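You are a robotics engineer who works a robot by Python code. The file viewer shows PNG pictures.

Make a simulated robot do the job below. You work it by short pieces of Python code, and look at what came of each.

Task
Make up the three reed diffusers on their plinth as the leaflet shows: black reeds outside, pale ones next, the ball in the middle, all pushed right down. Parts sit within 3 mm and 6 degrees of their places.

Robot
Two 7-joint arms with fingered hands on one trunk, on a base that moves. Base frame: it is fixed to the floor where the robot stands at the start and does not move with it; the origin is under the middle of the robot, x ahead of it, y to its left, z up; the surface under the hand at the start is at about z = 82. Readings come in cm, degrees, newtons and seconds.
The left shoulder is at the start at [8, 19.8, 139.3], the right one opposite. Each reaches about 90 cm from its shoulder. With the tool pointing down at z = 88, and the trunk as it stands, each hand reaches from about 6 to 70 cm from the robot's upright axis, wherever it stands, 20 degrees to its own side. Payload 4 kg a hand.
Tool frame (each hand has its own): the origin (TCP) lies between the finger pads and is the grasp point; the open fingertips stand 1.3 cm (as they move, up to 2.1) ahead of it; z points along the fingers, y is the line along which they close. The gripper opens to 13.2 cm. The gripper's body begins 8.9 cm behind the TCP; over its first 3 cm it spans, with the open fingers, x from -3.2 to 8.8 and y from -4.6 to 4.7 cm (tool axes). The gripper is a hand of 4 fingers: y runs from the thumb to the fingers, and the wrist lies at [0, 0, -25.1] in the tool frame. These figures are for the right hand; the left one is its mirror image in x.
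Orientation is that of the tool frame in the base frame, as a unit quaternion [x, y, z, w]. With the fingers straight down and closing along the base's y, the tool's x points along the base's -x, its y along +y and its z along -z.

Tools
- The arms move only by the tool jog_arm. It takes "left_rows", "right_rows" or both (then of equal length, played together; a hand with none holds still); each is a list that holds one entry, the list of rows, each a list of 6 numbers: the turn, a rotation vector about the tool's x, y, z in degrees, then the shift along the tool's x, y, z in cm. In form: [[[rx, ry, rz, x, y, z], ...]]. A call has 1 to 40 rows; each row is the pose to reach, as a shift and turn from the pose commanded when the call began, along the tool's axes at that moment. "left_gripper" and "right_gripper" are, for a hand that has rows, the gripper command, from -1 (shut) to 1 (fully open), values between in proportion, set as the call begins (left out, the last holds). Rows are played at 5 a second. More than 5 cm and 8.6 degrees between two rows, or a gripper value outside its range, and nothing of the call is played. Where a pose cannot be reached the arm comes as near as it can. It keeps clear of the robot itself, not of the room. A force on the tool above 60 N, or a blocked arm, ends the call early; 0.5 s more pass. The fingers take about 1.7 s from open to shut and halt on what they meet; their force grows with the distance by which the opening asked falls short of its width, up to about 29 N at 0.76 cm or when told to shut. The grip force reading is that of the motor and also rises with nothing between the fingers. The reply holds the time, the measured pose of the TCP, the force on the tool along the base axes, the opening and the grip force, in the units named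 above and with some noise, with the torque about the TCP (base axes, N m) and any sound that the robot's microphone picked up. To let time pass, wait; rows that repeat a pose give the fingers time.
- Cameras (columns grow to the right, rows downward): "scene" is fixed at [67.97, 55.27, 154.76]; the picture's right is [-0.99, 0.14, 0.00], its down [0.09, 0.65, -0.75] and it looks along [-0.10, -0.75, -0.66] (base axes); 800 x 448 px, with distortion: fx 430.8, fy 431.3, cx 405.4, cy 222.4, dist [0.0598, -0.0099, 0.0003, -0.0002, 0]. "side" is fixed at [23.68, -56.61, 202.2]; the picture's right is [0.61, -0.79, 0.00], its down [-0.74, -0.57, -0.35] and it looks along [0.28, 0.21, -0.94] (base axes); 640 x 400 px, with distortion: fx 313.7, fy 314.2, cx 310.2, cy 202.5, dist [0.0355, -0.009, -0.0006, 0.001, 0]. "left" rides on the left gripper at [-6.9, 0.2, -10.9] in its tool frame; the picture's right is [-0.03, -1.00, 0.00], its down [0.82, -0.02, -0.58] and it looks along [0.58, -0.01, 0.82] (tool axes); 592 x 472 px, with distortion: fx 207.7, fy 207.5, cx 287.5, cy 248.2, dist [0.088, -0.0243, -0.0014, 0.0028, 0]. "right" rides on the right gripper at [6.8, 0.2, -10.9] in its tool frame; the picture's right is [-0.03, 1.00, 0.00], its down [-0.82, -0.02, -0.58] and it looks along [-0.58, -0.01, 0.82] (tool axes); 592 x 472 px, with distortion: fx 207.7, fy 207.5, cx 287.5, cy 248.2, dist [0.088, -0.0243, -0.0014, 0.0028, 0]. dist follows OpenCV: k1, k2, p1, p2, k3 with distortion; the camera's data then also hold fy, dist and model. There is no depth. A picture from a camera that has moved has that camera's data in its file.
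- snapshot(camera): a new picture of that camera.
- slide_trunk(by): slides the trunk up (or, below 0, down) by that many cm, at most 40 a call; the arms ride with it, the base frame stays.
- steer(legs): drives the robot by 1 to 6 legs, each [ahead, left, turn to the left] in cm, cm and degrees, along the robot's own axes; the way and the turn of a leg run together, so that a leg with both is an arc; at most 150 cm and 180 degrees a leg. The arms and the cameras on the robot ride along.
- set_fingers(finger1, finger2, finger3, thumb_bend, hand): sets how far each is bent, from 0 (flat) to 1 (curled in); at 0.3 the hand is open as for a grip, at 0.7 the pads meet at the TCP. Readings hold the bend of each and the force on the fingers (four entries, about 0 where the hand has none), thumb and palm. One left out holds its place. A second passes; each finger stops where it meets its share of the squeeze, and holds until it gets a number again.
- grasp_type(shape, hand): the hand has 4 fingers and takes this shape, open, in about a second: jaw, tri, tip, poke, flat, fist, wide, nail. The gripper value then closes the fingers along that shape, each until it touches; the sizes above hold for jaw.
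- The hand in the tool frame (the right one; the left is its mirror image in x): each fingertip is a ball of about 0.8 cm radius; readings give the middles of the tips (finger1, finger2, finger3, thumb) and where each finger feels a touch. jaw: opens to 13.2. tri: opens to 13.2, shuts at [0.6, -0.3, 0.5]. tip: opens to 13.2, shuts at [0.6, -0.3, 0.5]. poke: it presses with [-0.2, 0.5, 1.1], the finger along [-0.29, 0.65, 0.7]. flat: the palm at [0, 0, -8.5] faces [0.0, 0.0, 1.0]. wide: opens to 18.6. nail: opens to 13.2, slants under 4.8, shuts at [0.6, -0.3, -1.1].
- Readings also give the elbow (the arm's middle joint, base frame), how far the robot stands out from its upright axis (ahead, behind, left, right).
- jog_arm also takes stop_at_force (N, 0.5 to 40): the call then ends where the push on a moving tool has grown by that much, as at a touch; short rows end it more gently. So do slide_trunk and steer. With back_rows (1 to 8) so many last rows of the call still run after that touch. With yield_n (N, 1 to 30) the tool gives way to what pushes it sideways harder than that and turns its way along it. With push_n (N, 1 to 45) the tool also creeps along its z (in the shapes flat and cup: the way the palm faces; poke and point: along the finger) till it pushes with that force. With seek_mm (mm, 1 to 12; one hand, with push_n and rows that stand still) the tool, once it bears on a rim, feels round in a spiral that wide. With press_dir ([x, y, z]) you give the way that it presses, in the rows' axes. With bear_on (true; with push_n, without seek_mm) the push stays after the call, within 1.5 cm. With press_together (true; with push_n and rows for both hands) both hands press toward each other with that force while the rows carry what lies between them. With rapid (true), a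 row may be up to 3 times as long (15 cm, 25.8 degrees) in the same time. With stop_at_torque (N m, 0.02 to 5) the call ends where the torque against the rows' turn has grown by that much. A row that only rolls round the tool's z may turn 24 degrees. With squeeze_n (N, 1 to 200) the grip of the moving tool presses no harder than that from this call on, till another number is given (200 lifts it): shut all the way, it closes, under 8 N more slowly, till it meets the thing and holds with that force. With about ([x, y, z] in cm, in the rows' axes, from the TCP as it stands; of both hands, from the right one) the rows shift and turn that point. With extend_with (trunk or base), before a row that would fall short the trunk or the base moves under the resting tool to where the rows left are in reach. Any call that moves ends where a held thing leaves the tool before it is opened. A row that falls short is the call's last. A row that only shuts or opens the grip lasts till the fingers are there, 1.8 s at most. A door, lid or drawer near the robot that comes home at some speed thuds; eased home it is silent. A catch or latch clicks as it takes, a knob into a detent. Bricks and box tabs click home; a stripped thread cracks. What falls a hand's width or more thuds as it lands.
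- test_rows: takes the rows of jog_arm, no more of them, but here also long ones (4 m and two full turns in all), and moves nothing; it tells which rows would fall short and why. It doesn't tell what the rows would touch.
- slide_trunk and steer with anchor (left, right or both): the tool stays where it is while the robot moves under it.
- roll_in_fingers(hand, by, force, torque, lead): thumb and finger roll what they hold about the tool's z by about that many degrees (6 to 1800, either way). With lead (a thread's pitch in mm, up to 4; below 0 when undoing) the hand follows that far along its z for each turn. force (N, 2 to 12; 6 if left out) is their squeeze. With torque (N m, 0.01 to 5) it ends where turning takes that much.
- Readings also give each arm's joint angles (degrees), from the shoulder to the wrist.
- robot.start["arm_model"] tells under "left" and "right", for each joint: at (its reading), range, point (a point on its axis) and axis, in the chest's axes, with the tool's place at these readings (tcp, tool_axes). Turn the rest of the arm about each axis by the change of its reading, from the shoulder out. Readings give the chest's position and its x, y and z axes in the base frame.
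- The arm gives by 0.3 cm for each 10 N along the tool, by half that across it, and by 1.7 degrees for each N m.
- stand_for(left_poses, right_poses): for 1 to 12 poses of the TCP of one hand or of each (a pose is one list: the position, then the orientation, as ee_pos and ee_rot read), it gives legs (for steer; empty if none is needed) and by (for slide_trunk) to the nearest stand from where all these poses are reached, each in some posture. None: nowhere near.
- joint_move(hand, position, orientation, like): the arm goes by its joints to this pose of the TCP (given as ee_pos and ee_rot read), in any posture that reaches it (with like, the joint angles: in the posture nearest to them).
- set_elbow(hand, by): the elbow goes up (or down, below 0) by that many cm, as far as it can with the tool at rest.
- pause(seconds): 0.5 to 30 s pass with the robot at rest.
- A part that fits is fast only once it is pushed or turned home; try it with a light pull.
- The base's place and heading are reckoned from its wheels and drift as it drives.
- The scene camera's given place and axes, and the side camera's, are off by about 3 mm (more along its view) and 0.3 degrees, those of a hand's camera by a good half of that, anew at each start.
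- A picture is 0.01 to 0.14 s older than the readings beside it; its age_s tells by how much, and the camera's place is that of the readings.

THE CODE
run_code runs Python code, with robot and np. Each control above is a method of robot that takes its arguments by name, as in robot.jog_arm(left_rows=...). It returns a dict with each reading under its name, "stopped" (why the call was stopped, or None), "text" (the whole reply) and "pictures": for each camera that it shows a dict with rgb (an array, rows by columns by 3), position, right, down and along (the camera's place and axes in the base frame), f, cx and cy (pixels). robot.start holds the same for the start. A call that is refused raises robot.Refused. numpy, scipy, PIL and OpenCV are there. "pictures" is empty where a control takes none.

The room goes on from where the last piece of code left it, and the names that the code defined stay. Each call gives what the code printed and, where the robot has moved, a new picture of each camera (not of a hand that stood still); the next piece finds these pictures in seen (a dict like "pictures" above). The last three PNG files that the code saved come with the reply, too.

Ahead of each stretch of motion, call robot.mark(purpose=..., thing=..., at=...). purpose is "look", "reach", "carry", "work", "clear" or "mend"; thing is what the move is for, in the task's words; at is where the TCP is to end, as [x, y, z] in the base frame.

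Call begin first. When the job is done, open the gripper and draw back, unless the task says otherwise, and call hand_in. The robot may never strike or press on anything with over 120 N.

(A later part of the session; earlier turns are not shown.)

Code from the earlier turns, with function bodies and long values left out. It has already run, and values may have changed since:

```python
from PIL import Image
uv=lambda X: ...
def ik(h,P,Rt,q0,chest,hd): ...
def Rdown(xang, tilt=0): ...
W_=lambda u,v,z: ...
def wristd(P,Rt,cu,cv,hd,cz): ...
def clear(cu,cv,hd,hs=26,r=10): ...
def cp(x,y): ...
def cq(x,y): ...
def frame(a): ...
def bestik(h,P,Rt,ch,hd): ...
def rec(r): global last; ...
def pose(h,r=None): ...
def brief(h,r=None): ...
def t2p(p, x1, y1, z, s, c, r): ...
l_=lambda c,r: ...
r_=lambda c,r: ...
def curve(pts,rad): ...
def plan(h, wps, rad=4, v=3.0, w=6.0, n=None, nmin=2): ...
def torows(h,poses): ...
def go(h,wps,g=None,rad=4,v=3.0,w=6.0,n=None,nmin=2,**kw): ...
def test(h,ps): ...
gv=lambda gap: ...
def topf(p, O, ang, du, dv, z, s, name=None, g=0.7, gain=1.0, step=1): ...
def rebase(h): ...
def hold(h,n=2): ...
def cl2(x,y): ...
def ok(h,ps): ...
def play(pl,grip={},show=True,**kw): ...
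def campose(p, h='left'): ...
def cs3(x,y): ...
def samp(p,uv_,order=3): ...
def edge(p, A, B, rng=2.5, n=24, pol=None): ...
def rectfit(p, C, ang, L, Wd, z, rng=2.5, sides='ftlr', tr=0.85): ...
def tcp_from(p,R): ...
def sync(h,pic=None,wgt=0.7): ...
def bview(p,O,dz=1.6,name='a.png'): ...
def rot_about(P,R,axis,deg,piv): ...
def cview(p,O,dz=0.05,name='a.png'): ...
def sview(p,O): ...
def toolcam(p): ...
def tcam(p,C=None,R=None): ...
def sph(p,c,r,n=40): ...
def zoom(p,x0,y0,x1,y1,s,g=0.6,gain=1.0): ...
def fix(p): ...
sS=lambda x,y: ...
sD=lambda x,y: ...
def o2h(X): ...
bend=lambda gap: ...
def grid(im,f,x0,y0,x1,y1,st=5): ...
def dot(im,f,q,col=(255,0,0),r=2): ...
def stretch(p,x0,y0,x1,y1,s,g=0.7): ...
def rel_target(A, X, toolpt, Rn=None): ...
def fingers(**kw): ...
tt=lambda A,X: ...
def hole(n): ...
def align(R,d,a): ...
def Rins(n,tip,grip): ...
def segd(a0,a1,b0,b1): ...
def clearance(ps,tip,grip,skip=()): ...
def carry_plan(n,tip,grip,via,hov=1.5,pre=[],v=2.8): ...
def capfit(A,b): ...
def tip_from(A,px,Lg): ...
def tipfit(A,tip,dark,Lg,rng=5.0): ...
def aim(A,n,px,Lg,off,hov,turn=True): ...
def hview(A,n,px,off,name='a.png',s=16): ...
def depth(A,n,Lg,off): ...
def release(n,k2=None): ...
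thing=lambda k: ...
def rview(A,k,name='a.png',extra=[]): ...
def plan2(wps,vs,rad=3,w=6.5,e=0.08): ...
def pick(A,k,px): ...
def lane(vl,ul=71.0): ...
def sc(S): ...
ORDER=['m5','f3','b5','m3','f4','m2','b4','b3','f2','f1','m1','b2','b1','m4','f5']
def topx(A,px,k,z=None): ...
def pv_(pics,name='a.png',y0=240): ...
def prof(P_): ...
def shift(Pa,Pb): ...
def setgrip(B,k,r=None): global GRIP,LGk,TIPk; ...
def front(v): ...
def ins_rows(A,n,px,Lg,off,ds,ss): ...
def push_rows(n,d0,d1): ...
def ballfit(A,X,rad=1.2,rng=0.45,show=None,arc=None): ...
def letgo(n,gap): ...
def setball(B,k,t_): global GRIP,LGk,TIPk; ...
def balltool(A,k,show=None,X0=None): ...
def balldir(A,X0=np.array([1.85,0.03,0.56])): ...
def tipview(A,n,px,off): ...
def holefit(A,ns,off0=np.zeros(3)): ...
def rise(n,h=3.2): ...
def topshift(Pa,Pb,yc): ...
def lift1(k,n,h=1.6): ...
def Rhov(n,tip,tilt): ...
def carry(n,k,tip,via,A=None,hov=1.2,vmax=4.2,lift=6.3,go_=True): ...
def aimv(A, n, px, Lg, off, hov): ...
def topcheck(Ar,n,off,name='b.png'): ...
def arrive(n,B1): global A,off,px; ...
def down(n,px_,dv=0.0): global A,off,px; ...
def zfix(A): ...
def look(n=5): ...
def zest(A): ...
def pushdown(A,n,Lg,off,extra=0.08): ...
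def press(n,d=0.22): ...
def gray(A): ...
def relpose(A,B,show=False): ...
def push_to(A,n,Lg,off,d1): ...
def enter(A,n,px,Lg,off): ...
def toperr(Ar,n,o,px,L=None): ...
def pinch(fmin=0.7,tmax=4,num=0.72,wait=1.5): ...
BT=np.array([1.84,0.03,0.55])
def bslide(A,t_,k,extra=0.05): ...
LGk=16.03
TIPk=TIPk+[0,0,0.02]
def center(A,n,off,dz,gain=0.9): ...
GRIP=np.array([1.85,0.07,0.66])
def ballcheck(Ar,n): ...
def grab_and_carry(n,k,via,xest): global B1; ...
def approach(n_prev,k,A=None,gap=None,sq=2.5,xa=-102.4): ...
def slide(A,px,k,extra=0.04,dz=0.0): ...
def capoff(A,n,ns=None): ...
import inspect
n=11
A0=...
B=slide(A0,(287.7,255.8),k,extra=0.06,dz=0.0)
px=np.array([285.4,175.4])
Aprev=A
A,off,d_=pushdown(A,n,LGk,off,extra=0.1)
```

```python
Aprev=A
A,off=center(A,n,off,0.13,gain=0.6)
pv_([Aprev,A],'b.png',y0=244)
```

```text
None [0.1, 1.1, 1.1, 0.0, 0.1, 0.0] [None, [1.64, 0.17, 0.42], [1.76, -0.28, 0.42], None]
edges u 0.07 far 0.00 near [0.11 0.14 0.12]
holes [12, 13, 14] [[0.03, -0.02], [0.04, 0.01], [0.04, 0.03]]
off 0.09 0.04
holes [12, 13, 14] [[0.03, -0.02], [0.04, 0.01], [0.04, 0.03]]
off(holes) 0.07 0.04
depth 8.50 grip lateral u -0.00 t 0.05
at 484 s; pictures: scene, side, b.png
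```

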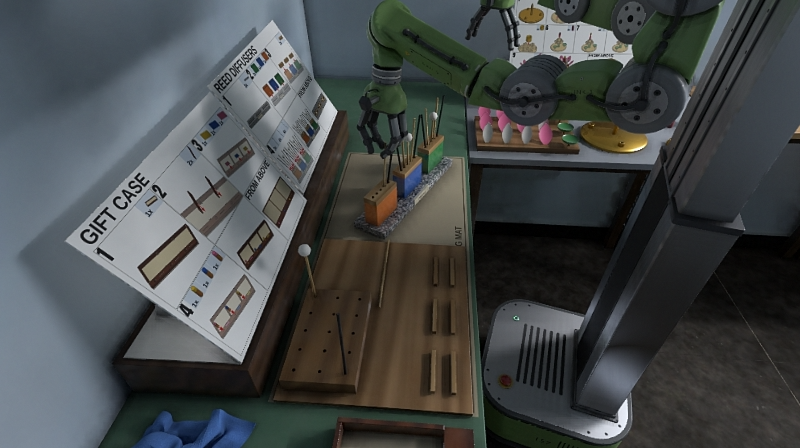

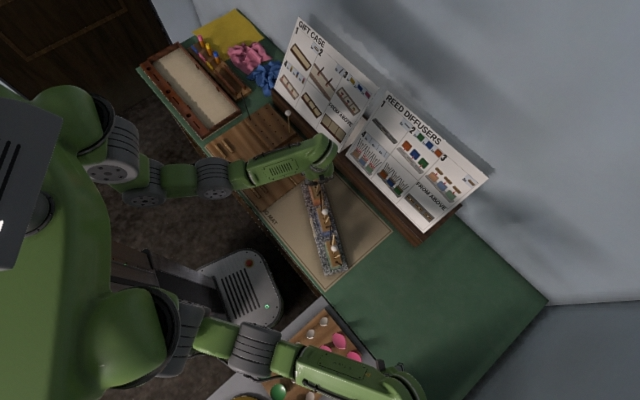

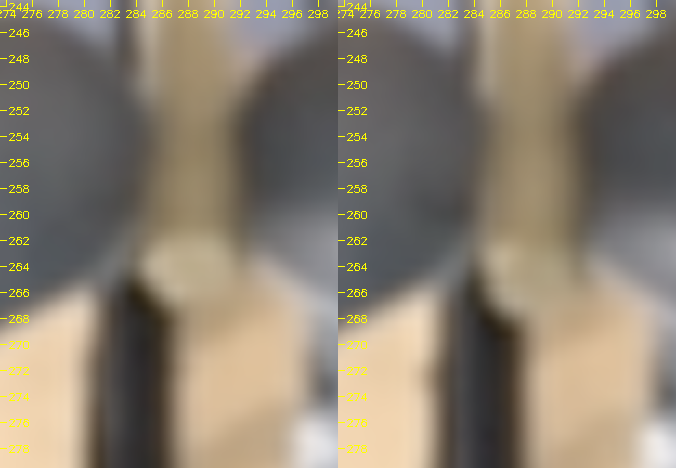

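```python
letgo(n,1.6); Ar=look(10); o=capoff(Ar,n); topcheck(Ar,n,o)
```

```text
let go 484.6 1.42 [0.0, 0.1, 0.1, 0.0, 0.0, 0.1] None
edges u 0.07 far 0.02 near [0.11 0.14 0.12]
holes [12, 13, 14] [[0.03, -0.03], [0.04, 0.01], [0.04, 0.02]]
off 0.09 0.03
holes [12, 13, 14] [[0.03, -0.03], [0.04, 0.01], [0.04, 0.02]]
off(holes) 0.07 0.03
model top px [288.16 266.34]
at 485 s; pictures: scene, left, side, b.png
```

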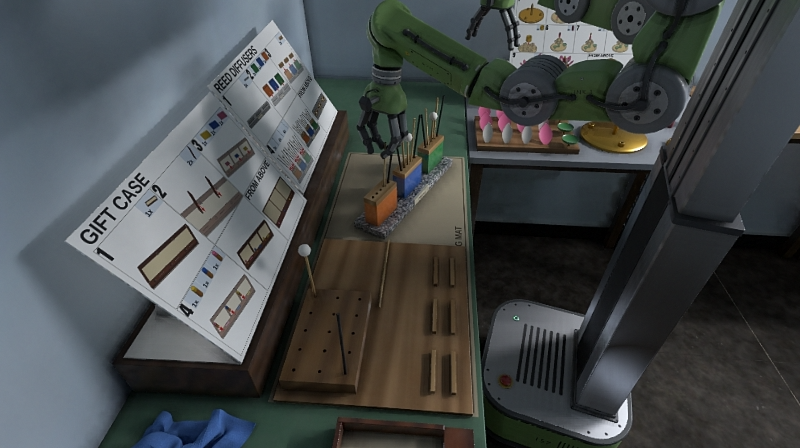

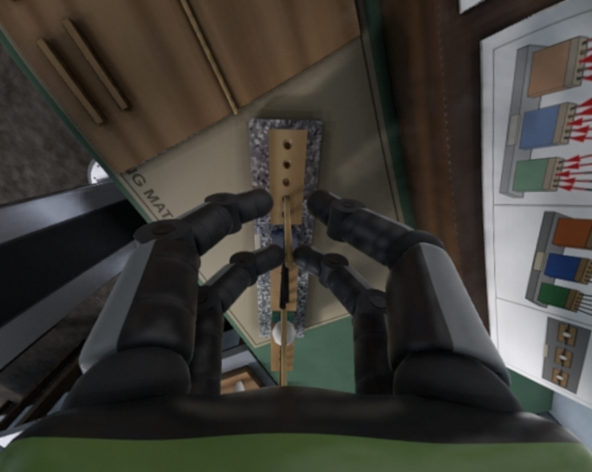

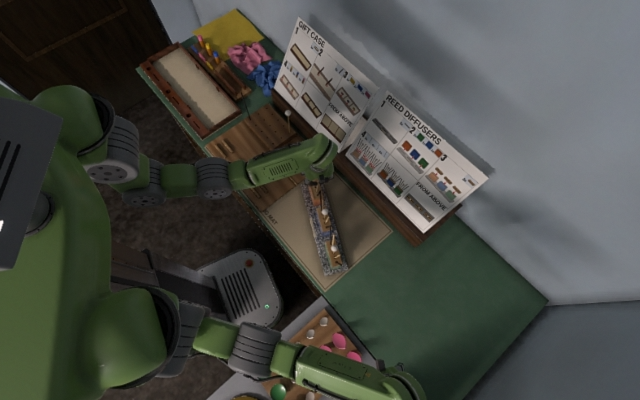

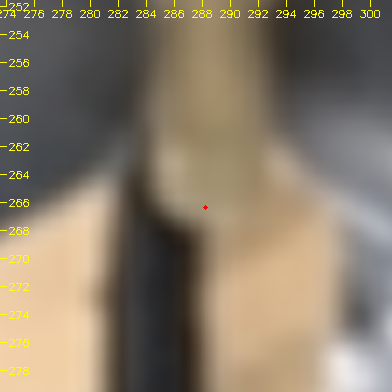

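```python
KEEP={'b2_A0':A0,'b2_B':B,'n11_Ar':Ar,'n11_Aprev':Aprev}
toperr(Ar,n,o,(288.4,265.0))
n_prev=11;n=12;k=ORDER[n];print(k)
r=approach(n_prev,k,Ar)
if r is not None:
    A0=look(16); KEEP['b1_A0']=A0; t_=balltool(A0,k,'a.png'); print(t_,BT)
```

```text
top error u 0.01 t 0.11 in tool [ 1.69 -0.03 -0.82]
b1
left t 489.3 stop None P [78.86 -0.76 99.27] xang -101.9 z [-0.0016, -0.0013, -1.0] F [-1.0, 0.5, -0.1] gap 3.31 grip 0.1 q [26.8, 24.9, 41.2, 30.6, 139.6, 119.3, -53.3]
   err [-0.29  0.18 -0.15] [-0.07  0.09  0.47]
ball 57 [77.18 15.06 98.8 ] tool by z [1.17 0.01 0.34] by size [1.3  0.01 0.53]
[1.23 0.01 0.44] [1.84 0.03 0.55]
at 489 s; pictures: scene, left, side, a.png
```

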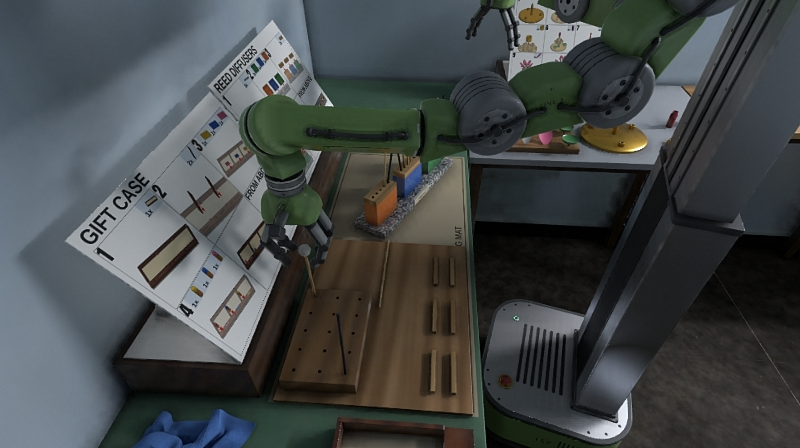

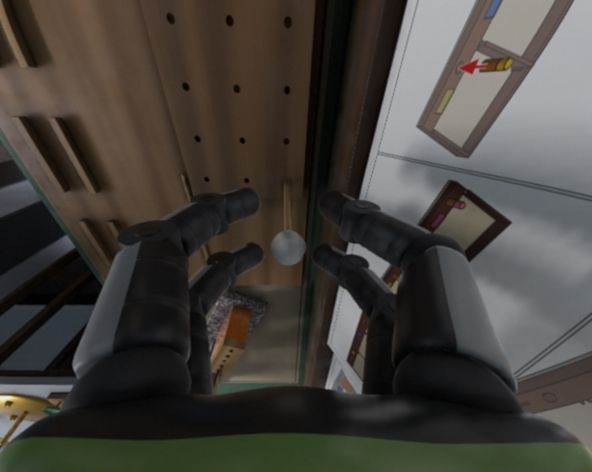

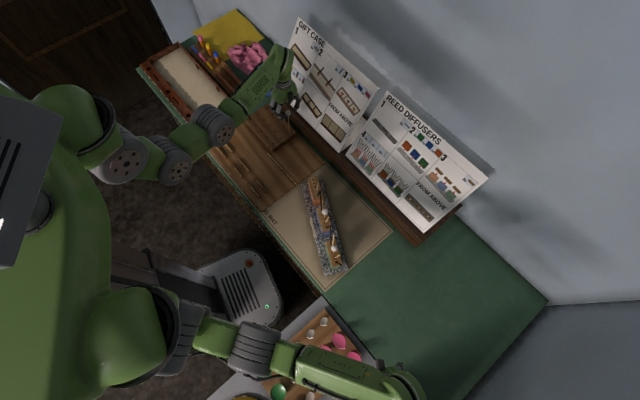

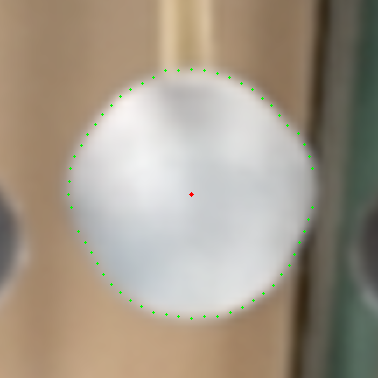

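```python
B,t_=bslide(A0,t_,k); print(t_)
```

```text
n 38 med res 0.09 dcam [-0.02  0.08 -0.09] rot [0.04 0.01 0.04] sd z 0.029
z chained 99.43 read 99.52
ball 38 [77.2  15.   98.86] tool by z [1.84 0.04 0.58] by size [1.9  0.04 0.66]
[1.87 0.04 0.62]
at 490 s; pictures: scene, left, side, a.png
```

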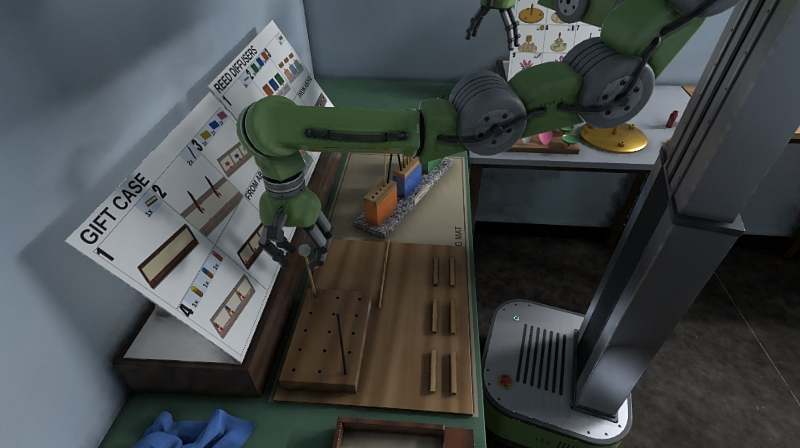

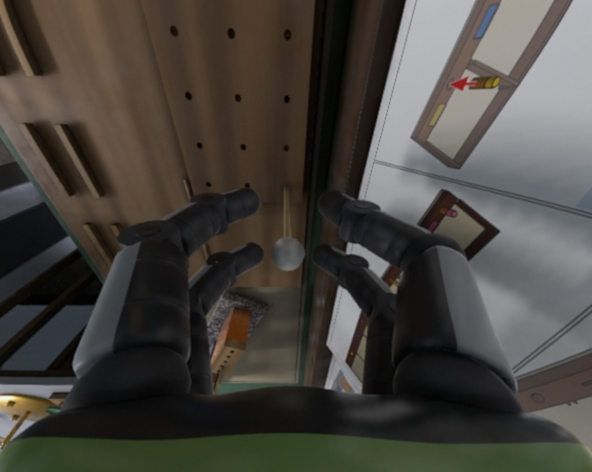

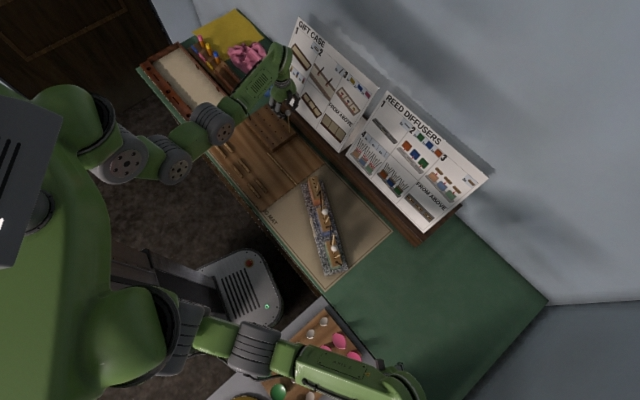

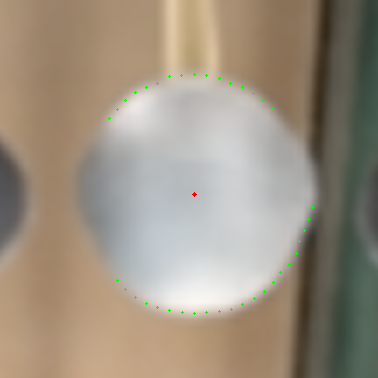

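```python
g=pinch(fmin=1.0,wait=0.5); B1=look(16); t_=balltool(B1,k,'a.png'); print(g,t_,balldir(B1))
```

```text
pinch 491.5 0 [0.0, 1.8, 1.8, 0.1, 0.0, 0.1] [[1.77, 1.74, 0.57], [1.75, -1.81, 0.59]] [None, [1.72, 1.16, 0.41], [1.7, -1.12, 0.72], None]
ball 31 [77.22 15.   98.88] tool by z [1.84 0.04 0.58] by size [1.86 0.04 0.62]
[1.71 0.02 0.56] [1.85 0.04 0.6 ] (array([1.82, 0.04, 0.56]), array([1.86, 0.04, 0.62]), 31)
at 491 s; pictures: scene, side, a.png
```

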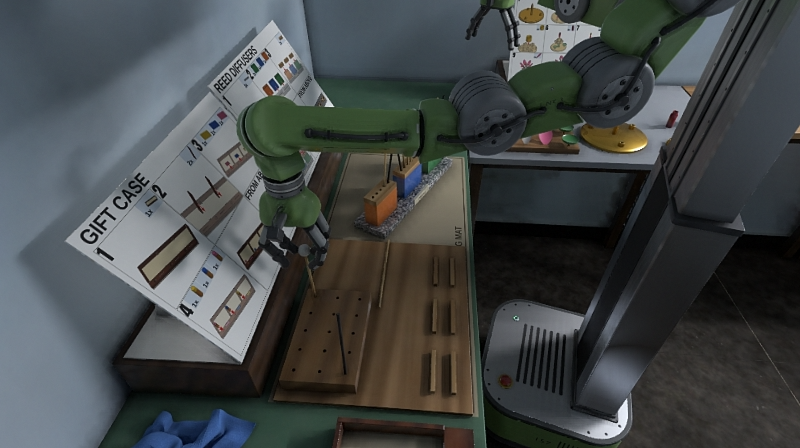

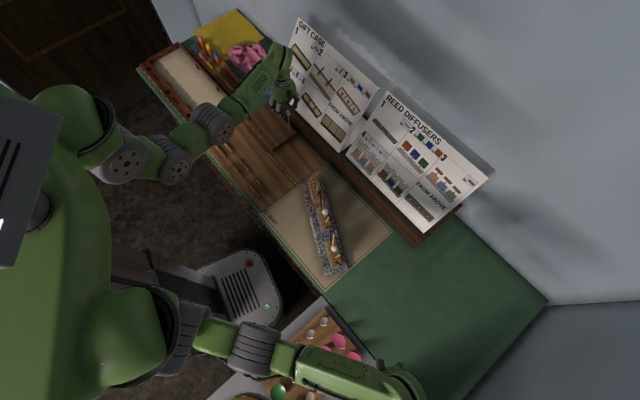

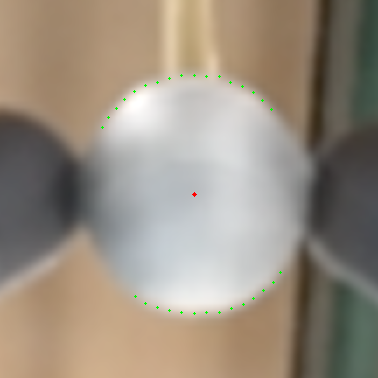

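```python
setball(B1,k,t_); LGk=16.03; lift1(k,n); B2=look(12); print(balldir(B2))
```

```text
grip [1.85 0.04 0.6 ] tip [ 1.71  0.29 16.6 ]
493.2 None [0.0, 2.2, 2.3, 0.0, 0.1, 0.1] [None, [1.62, 1.23, 0.46], [1.71, -1.11, 0.63], None]
(array([1.8 , 0.07, 0.56]), array([1.84, 0.07, 0.61]), 29)
at 493 s; pictures: scene, left, side
```

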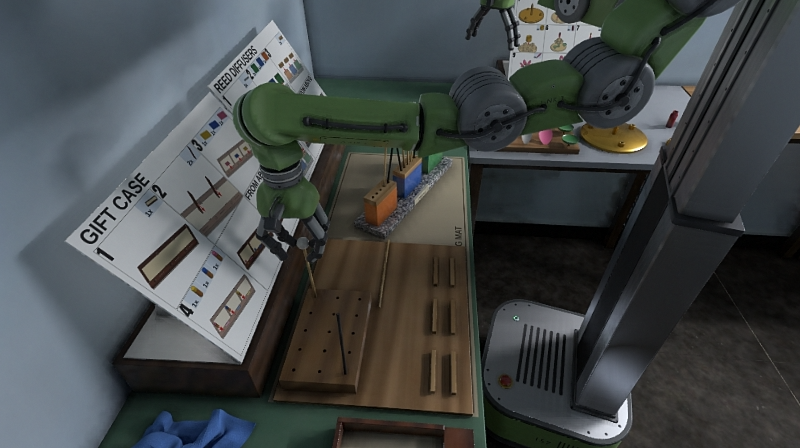

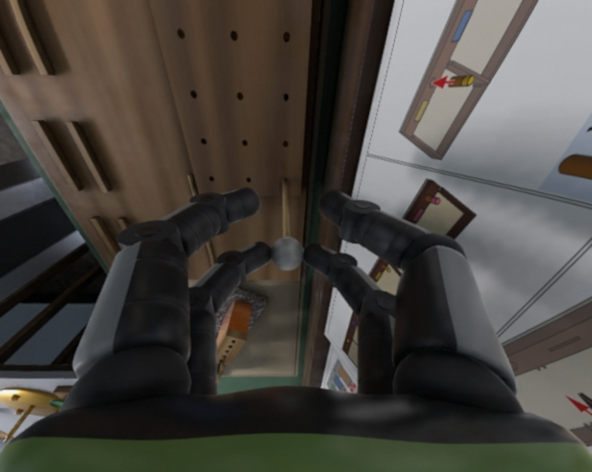

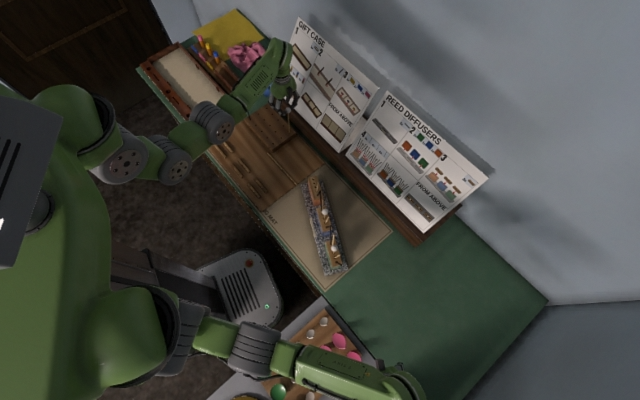

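```python
TIPk[1]=0.1
via=[(W_(75.3,8,91.8),3.2),(W_(72.3,-2,94.3),3.6)]
r=carry(n,k,TIPk,via,B2,lift=4.7)
if r is not None: arrive(n,B2); KEEP['n12_hov']=A
```

```text
17 {'caps': 1.2, 11: 1.54, 10: 3.31, 9: 6.51}
left t 497.5 stop None P [ 64.29 -26.57 109.53] xang -127.0 z [-0.0036, -0.0107, -0.9999] F [0.5, 0.8, 0.0] gap 3.31 grip 1.5 q [-5.6, 0.7, 78.1, 33.0, 122.8, 145.1, -63.1]
   err [ 0.17 -0.11  0.05] [-0.09  0.08  0.53]
    ['left_touch: [-, [1.7, 1.2, 0.48], [1.73, -1.09, 0.58], -]']
[0.0, 2.1, 2.2, 0.0, 0.0, 0.1] [None, [1.7, 1.2, 0.48], [1.73, -1.09, 0.58], None]
edges u 0.05 far 0.07 near [0.13 0.13 0.12]
holes [13, 14] [[0.05, 0.03], [0.01, 0.02]]
off 0.08 0.06
holes [13, 14] [[0.05, 0.03], [0.01, 0.02]]
off(holes) 0.06 0.06
pred tip px [286.99 178.48]
(array([1.8 , 0.08, 0.56]), array([1.86, 0.08, 0.64]), 28)
at 498 s; pictures: scene, left, side, a.png, c.png
```

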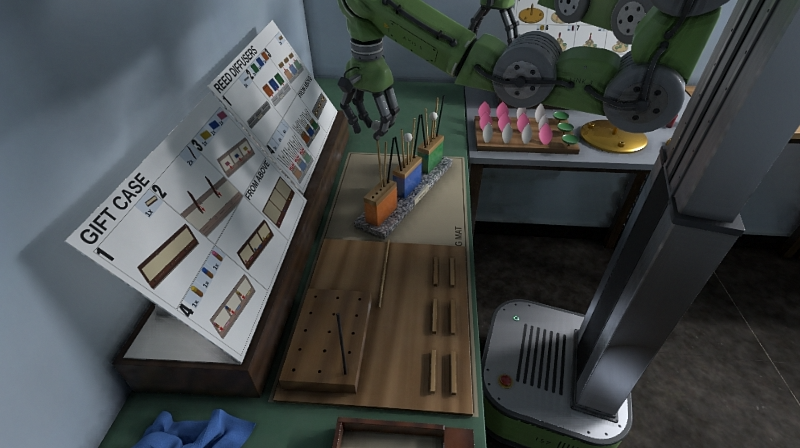

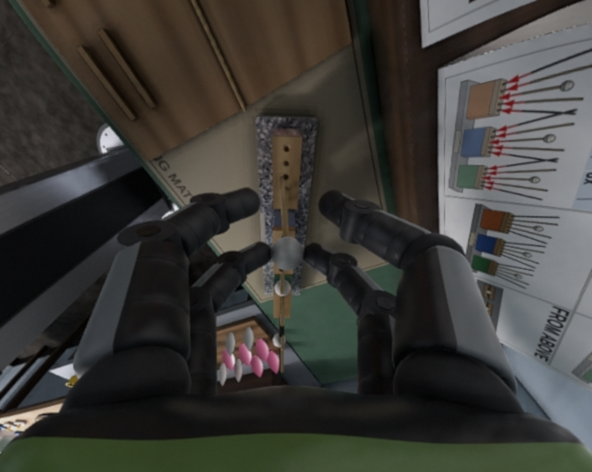

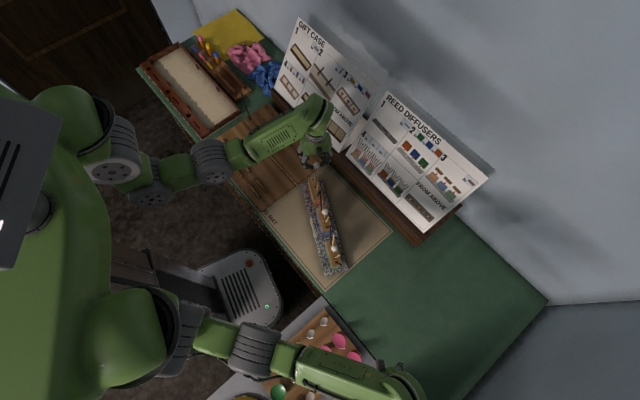

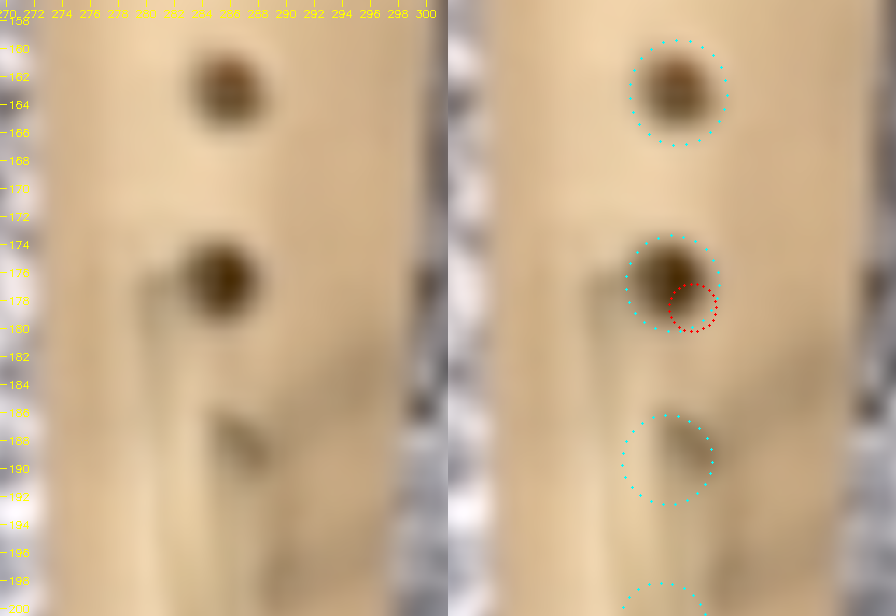

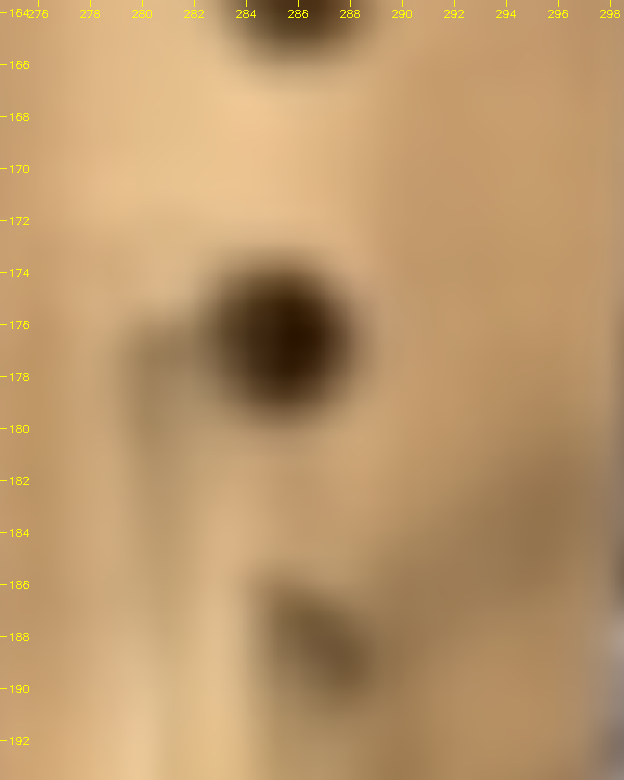

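```python
im,f=stretch(A,268,166,304,246,11);grid(im,f,268,166,304,246,4)
rgb=np.asarray(A['rgb'],float);rat=rgb[...,1]/rgb[...,0]
sub=rat[166:246,268:304];sub=np.clip((sub-0.78)/(0.95-0.78),0,1)*255
im2=np.array(Image.fromarray(sub.astype(np.uint8)).resize((im.shape[1],im.shape[0]),Image.BICUBIC).convert('RGB'))
Image.fromarray(np.hstack([im,im2])).save('a.png')
```

```text
code212:2: RuntimeWarning: divide by zero encountered in divide
  rgb=np.asarray(A['rgb'],float);rat=rgb[...,1]/rgb[...,0]
at 498 s; pictures: a.png
```

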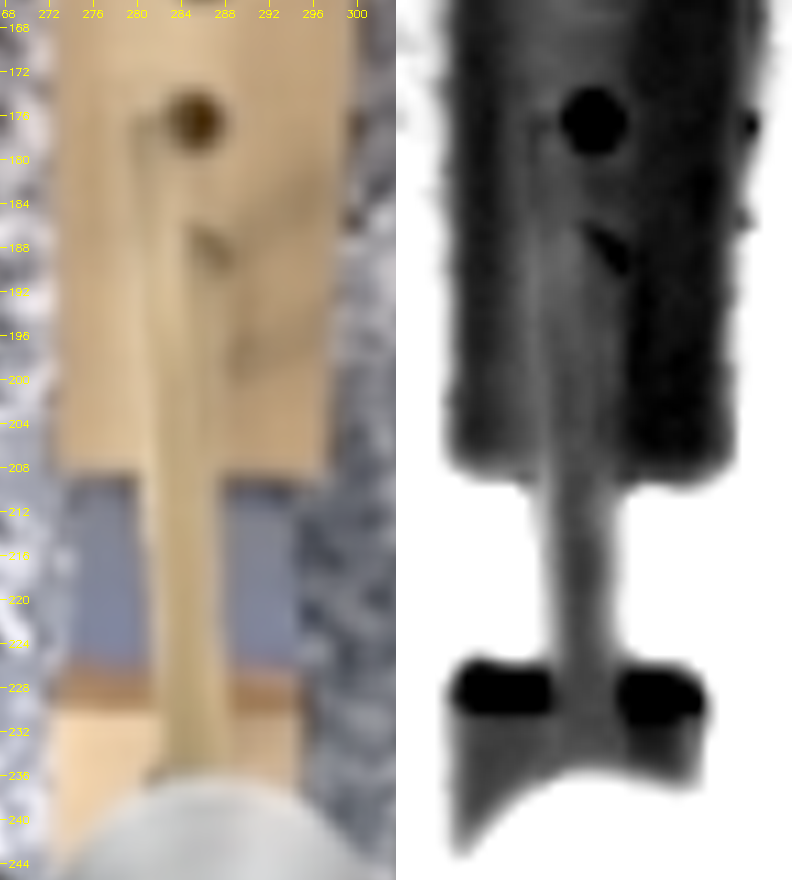

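```python
GRIP[:]=[1.82,0.06,0.58]
down(n,(281.4,177.6),0.0); print(balldir(A))
```

```text
tip tool [ 1.62  0.82 16.59] height 1.25 lateral u -0.59 v 0.27 tilt u 2.4 v -0.2
[0.1, 2.1, 2.2, 0.1, 0.0, 0.1] [None, [1.72, 1.16, 0.52], [1.74, -1.04, 0.62], None]
edges u 0.07 far -0.06 near [-0.02 -0.01 -0.02]
holes [13, 14] [[0.02, -0.12], [0.02, -0.12]]
off 0.08 -0.09
holes [13, 14] [[0.02, -0.12], [0.02, -0.12]]
off(holes) 0.05 -0.09
tip tool [ 1.62  0.82 16.59] height 0.45 lateral u 0.06 v 0.08 tilt u 2.5 v -0.1
(array([1.8 , 0.07, 0.56]), array([1.81, 0.07, 0.58]), 29)
at 499 s; pictures: scene, left, side, a.png, c.png
```

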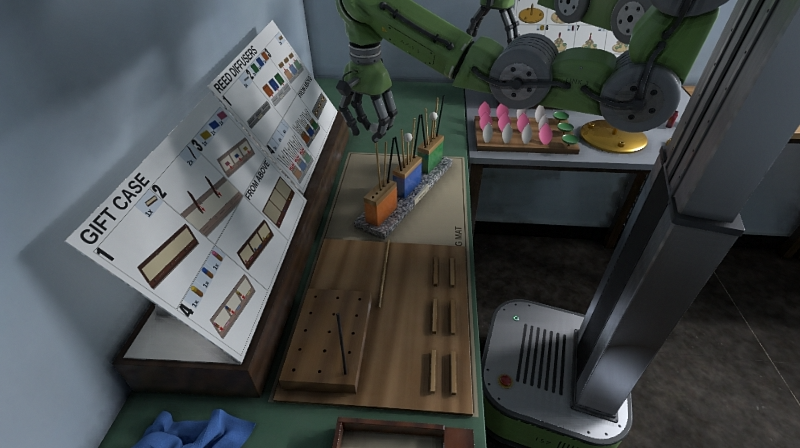

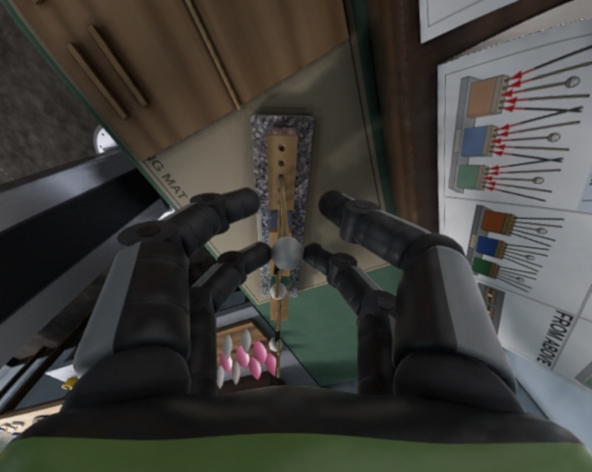

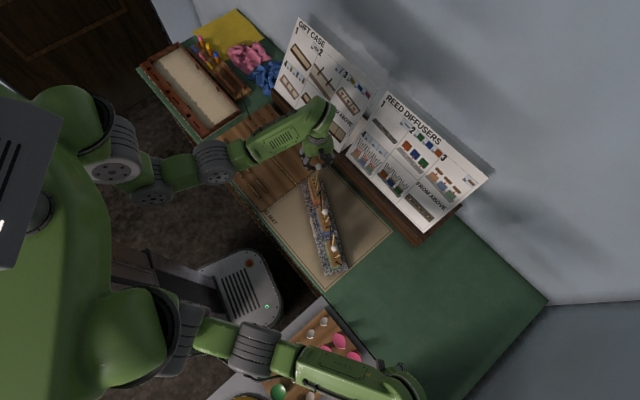

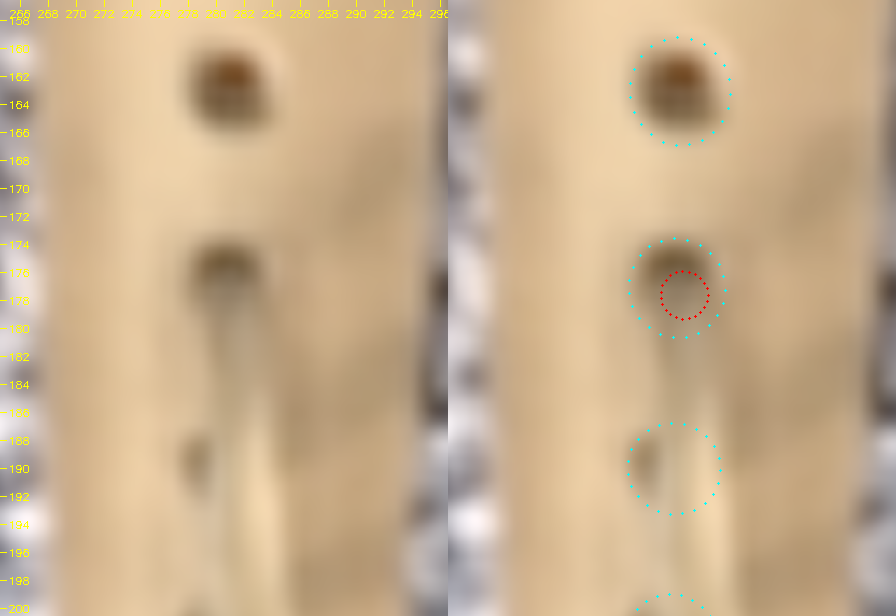

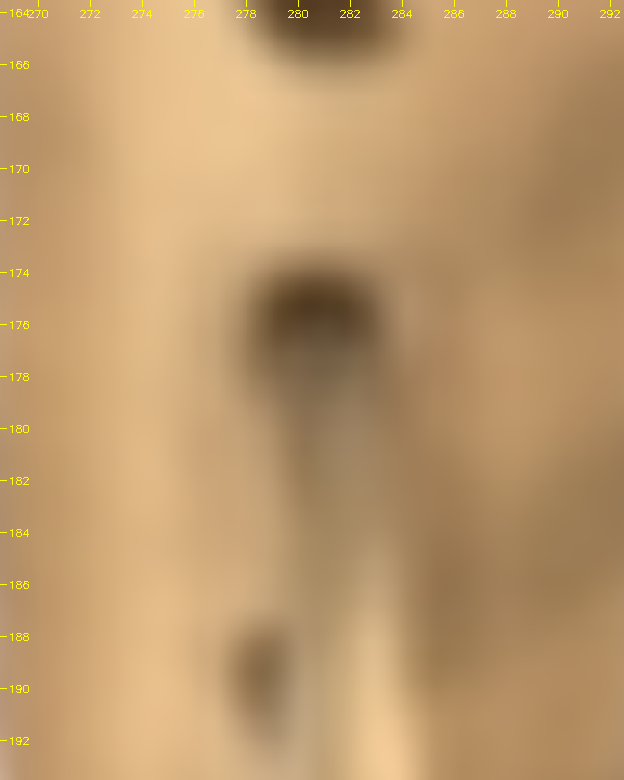

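```python
px=np.array([281.2,177.8]); Aprev=A; A,off=enter(A,n,px,LGk,off); print(balldir(A))
```

```text
None [0.0, 2.1, 2.2, 0.0, 0.0, 0.0] [None, [1.68, 1.1, 0.5], [1.72, -1.12, 0.55], None]
edges u 0.01 far 0.12 near [0.15 0.15 0.13]
holes [13, 14] [[0.03, 0.05], [0.03, 0.04]]
off 0.05 0.08
holes [13, 14] [[0.03, 0.05], [0.03, 0.04]]
off(holes) 0.06 0.08
depth 1.60 grip lateral u -0.17 t -0.19
(array([1.79, 0.12, 0.56]), array([1.8 , 0.12, 0.57]), 26)
at 501 s; pictures: scene, left, side, a.png
```

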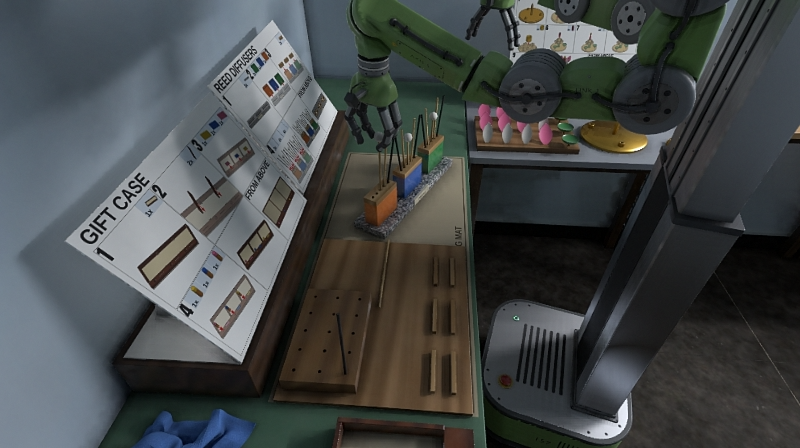

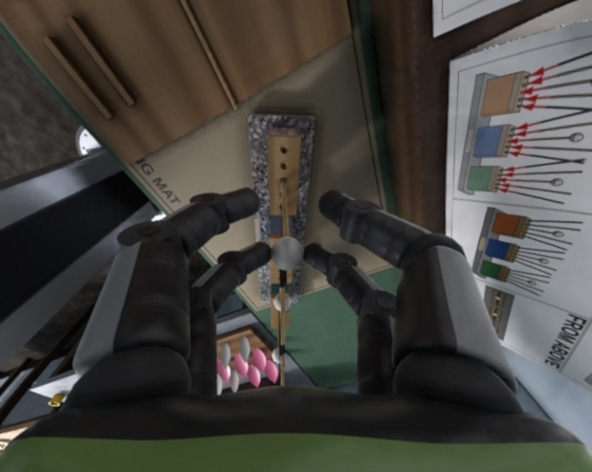

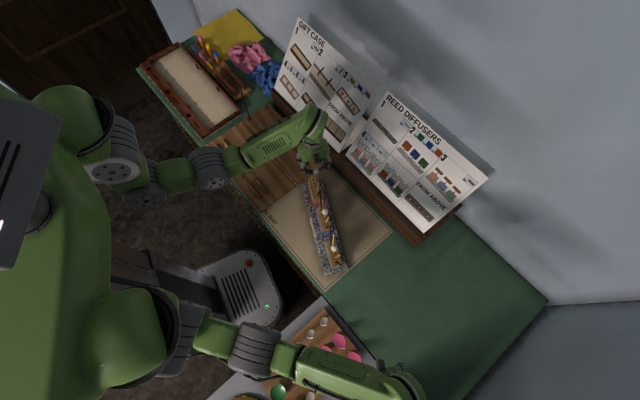

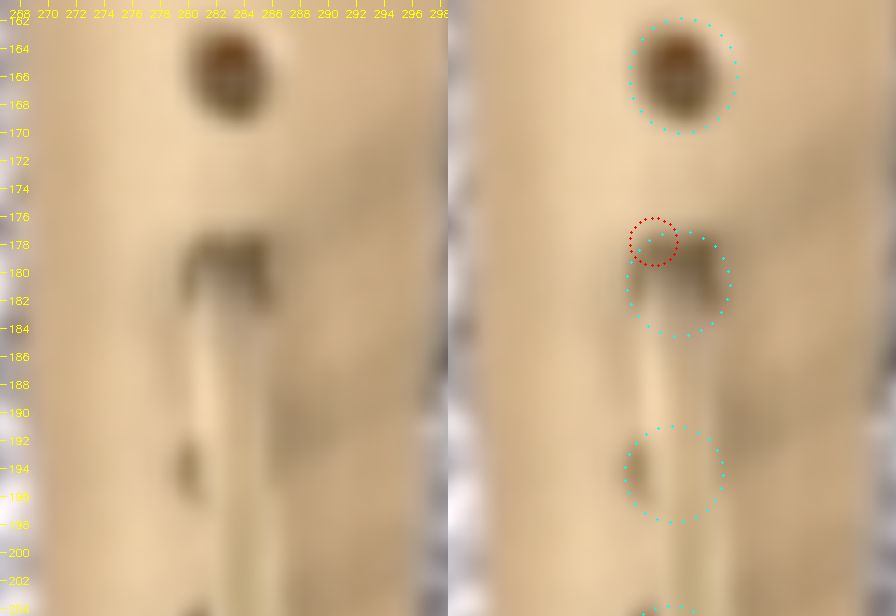

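```python
GRIP[:]=[1.81,0.08,0.58]
Aprev=A; A,off,d_=pushdown(A,n,LGk,off,extra=-0.02); print(balldir(A)); e=ballcheck(A,n)
```

```text
None [0.0, 2.1, 2.3, 0.1, 0.0, 0.0] [None, [1.72, 1.22, 0.5], [1.72, -1.17, 0.6], None] [0.2, -0.6, 0.4]
edges u 0.03 far -0.10 near [0.08 0.09 0.09]
holes [13, 14] [[-0.02, -0.03], [-0.03, -0.03]]
off 0.04 -0.00
holes [13, 14] [[-0.02, -0.03], [-0.03, -0.03]]
off(holes) 0.01 -0.00
depth 8.28 grip lateral u -0.02 t 0.31
(array([1.79, 0.06, 0.56]), array([1.88, 0.06, 0.67]), 37)
edges u 0.03 far -0.10 near [0.08 0.09 0.09]
holes [13, 14] [[-0.02, -0.03], [-0.03, -0.03]]
off 0.04 -0.00
holes [13, 14] [[-0.02, -0.03], [-0.03, -0.03]]
off(holes) 0.01 -0.00
ball rest 37 u 0.01 v 0.24 h 7.67
at 504 s; pictures: scene, left, side
```

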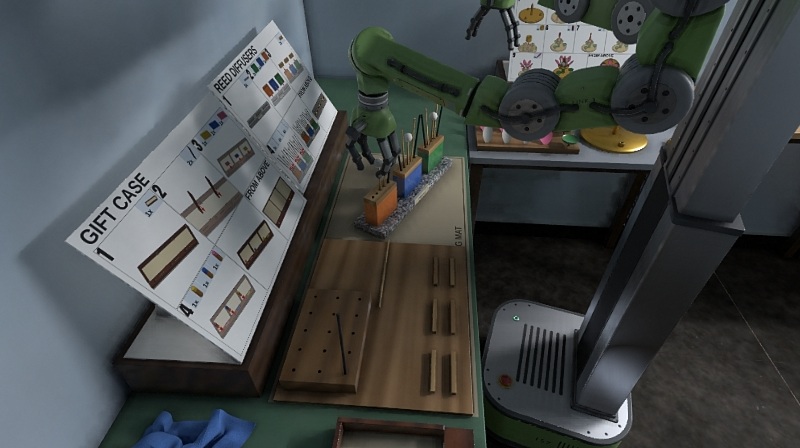

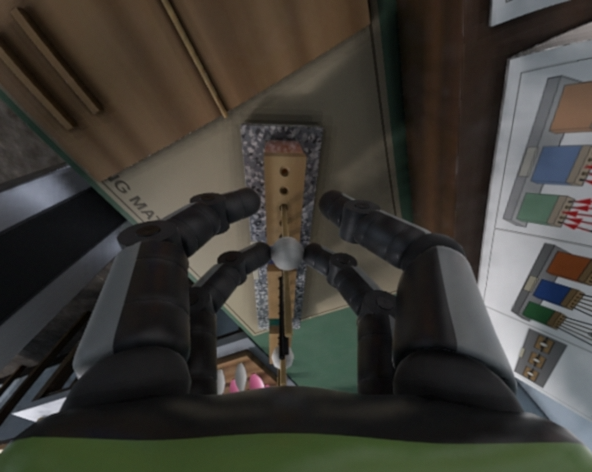

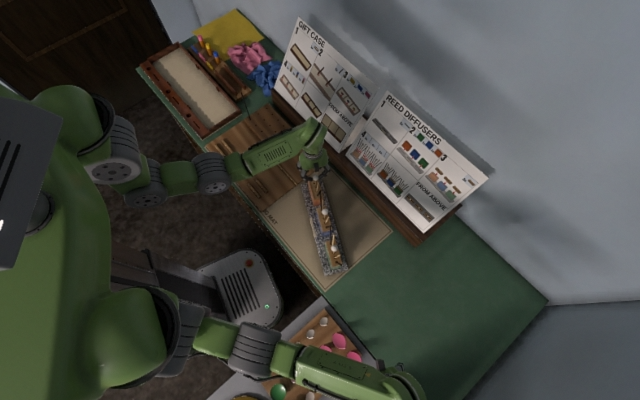

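```python
KEEP['n12_low']=A
A,off=center(A,n,off,0.08,gain=0.6); print(balldir(A)); e=ballcheck(A,n)
```

```text
None [0.0, 1.9, 2.0, 0.0, 0.1, 0.0] [None, [1.74, 1.23, 0.38], [1.64, -1.05, 0.53], None]
edges u -0.02 far 0.12 near [0.13 0.13 0.13]
holes [13, 14] [[-0.05, 0.02], [-0.07, 0.03]]
off -0.01 0.05
holes [13, 14] [[-0.05, 0.02], [-0.07, 0.03]]
off(holes) -0.03 0.05
depth 8.38 grip lateral u -0.06 t 0.10
(array([1.82, 0.08, 0.56]), array([1.84, 0.08, 0.59]), 36)
edges u -0.02 far 0.12 near [0.13 0.13 0.13]
holes [13, 14] [[-0.05, 0.02], [-0.07, 0.03]]
off -0.01 0.05
holes [13, 14] [[-0.05, 0.02], [-0.07, 0.03]]
off(holes) -0.03 0.05
ball rest 36 u -0.06 v 0.07 h 7.65
at 505 s; pictures: scene, side
```

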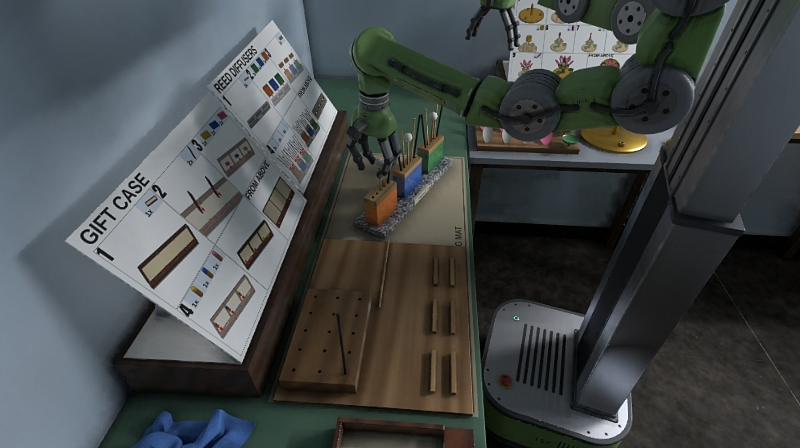

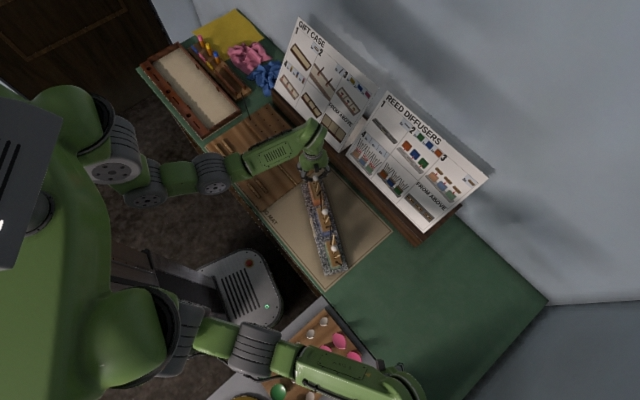

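```python
letgo(n,3.3); Ar=look(24); e=ballcheck(Ar,n); KEEP['n12_Ar']=Ar
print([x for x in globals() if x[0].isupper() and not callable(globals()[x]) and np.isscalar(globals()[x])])
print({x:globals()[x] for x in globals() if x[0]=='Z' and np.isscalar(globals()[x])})
im,f=stretch(Ar,150,0,330,150,6);grid(im,f,150,0,330,150,10);Image.fromarray(im).save('a.png')
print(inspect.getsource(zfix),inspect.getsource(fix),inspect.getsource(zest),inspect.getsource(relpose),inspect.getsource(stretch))
```

```text
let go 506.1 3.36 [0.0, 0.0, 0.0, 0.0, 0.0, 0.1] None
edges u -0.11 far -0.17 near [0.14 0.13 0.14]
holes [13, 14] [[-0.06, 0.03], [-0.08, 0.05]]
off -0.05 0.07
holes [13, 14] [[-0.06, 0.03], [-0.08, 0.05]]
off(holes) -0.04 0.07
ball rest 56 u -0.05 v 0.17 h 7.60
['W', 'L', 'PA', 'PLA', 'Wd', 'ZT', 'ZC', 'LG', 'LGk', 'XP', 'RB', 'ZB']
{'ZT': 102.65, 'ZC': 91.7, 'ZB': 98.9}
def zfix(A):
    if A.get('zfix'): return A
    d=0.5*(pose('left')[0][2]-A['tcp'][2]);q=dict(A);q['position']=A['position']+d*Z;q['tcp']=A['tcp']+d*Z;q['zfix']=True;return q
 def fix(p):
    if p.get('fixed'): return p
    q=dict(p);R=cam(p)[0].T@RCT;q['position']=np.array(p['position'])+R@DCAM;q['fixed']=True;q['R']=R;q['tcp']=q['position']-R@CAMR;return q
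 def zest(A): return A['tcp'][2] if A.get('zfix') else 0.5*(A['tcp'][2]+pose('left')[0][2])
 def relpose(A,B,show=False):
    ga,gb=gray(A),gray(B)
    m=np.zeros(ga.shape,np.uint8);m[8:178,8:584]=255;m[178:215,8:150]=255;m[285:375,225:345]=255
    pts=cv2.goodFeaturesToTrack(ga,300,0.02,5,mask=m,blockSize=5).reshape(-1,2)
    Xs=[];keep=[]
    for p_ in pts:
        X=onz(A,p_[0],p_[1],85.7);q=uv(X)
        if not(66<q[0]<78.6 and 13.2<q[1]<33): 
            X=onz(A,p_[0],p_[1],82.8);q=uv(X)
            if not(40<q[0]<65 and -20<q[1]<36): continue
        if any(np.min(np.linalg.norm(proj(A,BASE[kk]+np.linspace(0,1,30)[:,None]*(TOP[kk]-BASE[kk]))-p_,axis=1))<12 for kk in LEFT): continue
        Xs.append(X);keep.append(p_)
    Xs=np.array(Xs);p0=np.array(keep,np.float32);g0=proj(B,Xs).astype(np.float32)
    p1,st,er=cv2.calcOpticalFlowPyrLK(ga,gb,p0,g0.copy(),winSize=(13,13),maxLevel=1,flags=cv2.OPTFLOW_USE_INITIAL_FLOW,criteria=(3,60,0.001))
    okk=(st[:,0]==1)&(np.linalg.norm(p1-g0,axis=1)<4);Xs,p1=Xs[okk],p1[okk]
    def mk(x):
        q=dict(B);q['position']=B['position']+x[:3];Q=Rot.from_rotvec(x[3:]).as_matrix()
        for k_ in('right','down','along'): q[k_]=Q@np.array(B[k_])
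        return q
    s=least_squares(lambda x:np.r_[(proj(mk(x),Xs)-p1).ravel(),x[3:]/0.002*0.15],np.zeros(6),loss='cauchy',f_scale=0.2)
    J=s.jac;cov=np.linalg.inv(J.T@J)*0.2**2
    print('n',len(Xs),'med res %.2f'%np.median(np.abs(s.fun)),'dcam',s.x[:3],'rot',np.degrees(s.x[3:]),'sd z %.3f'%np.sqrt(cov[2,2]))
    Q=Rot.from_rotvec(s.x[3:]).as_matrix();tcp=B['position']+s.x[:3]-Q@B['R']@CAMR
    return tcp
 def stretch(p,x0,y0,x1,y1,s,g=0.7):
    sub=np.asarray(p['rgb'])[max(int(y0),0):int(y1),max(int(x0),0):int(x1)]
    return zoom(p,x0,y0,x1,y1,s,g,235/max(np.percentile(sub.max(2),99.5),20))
at 506 s; pictures: scene, side, a.png
```

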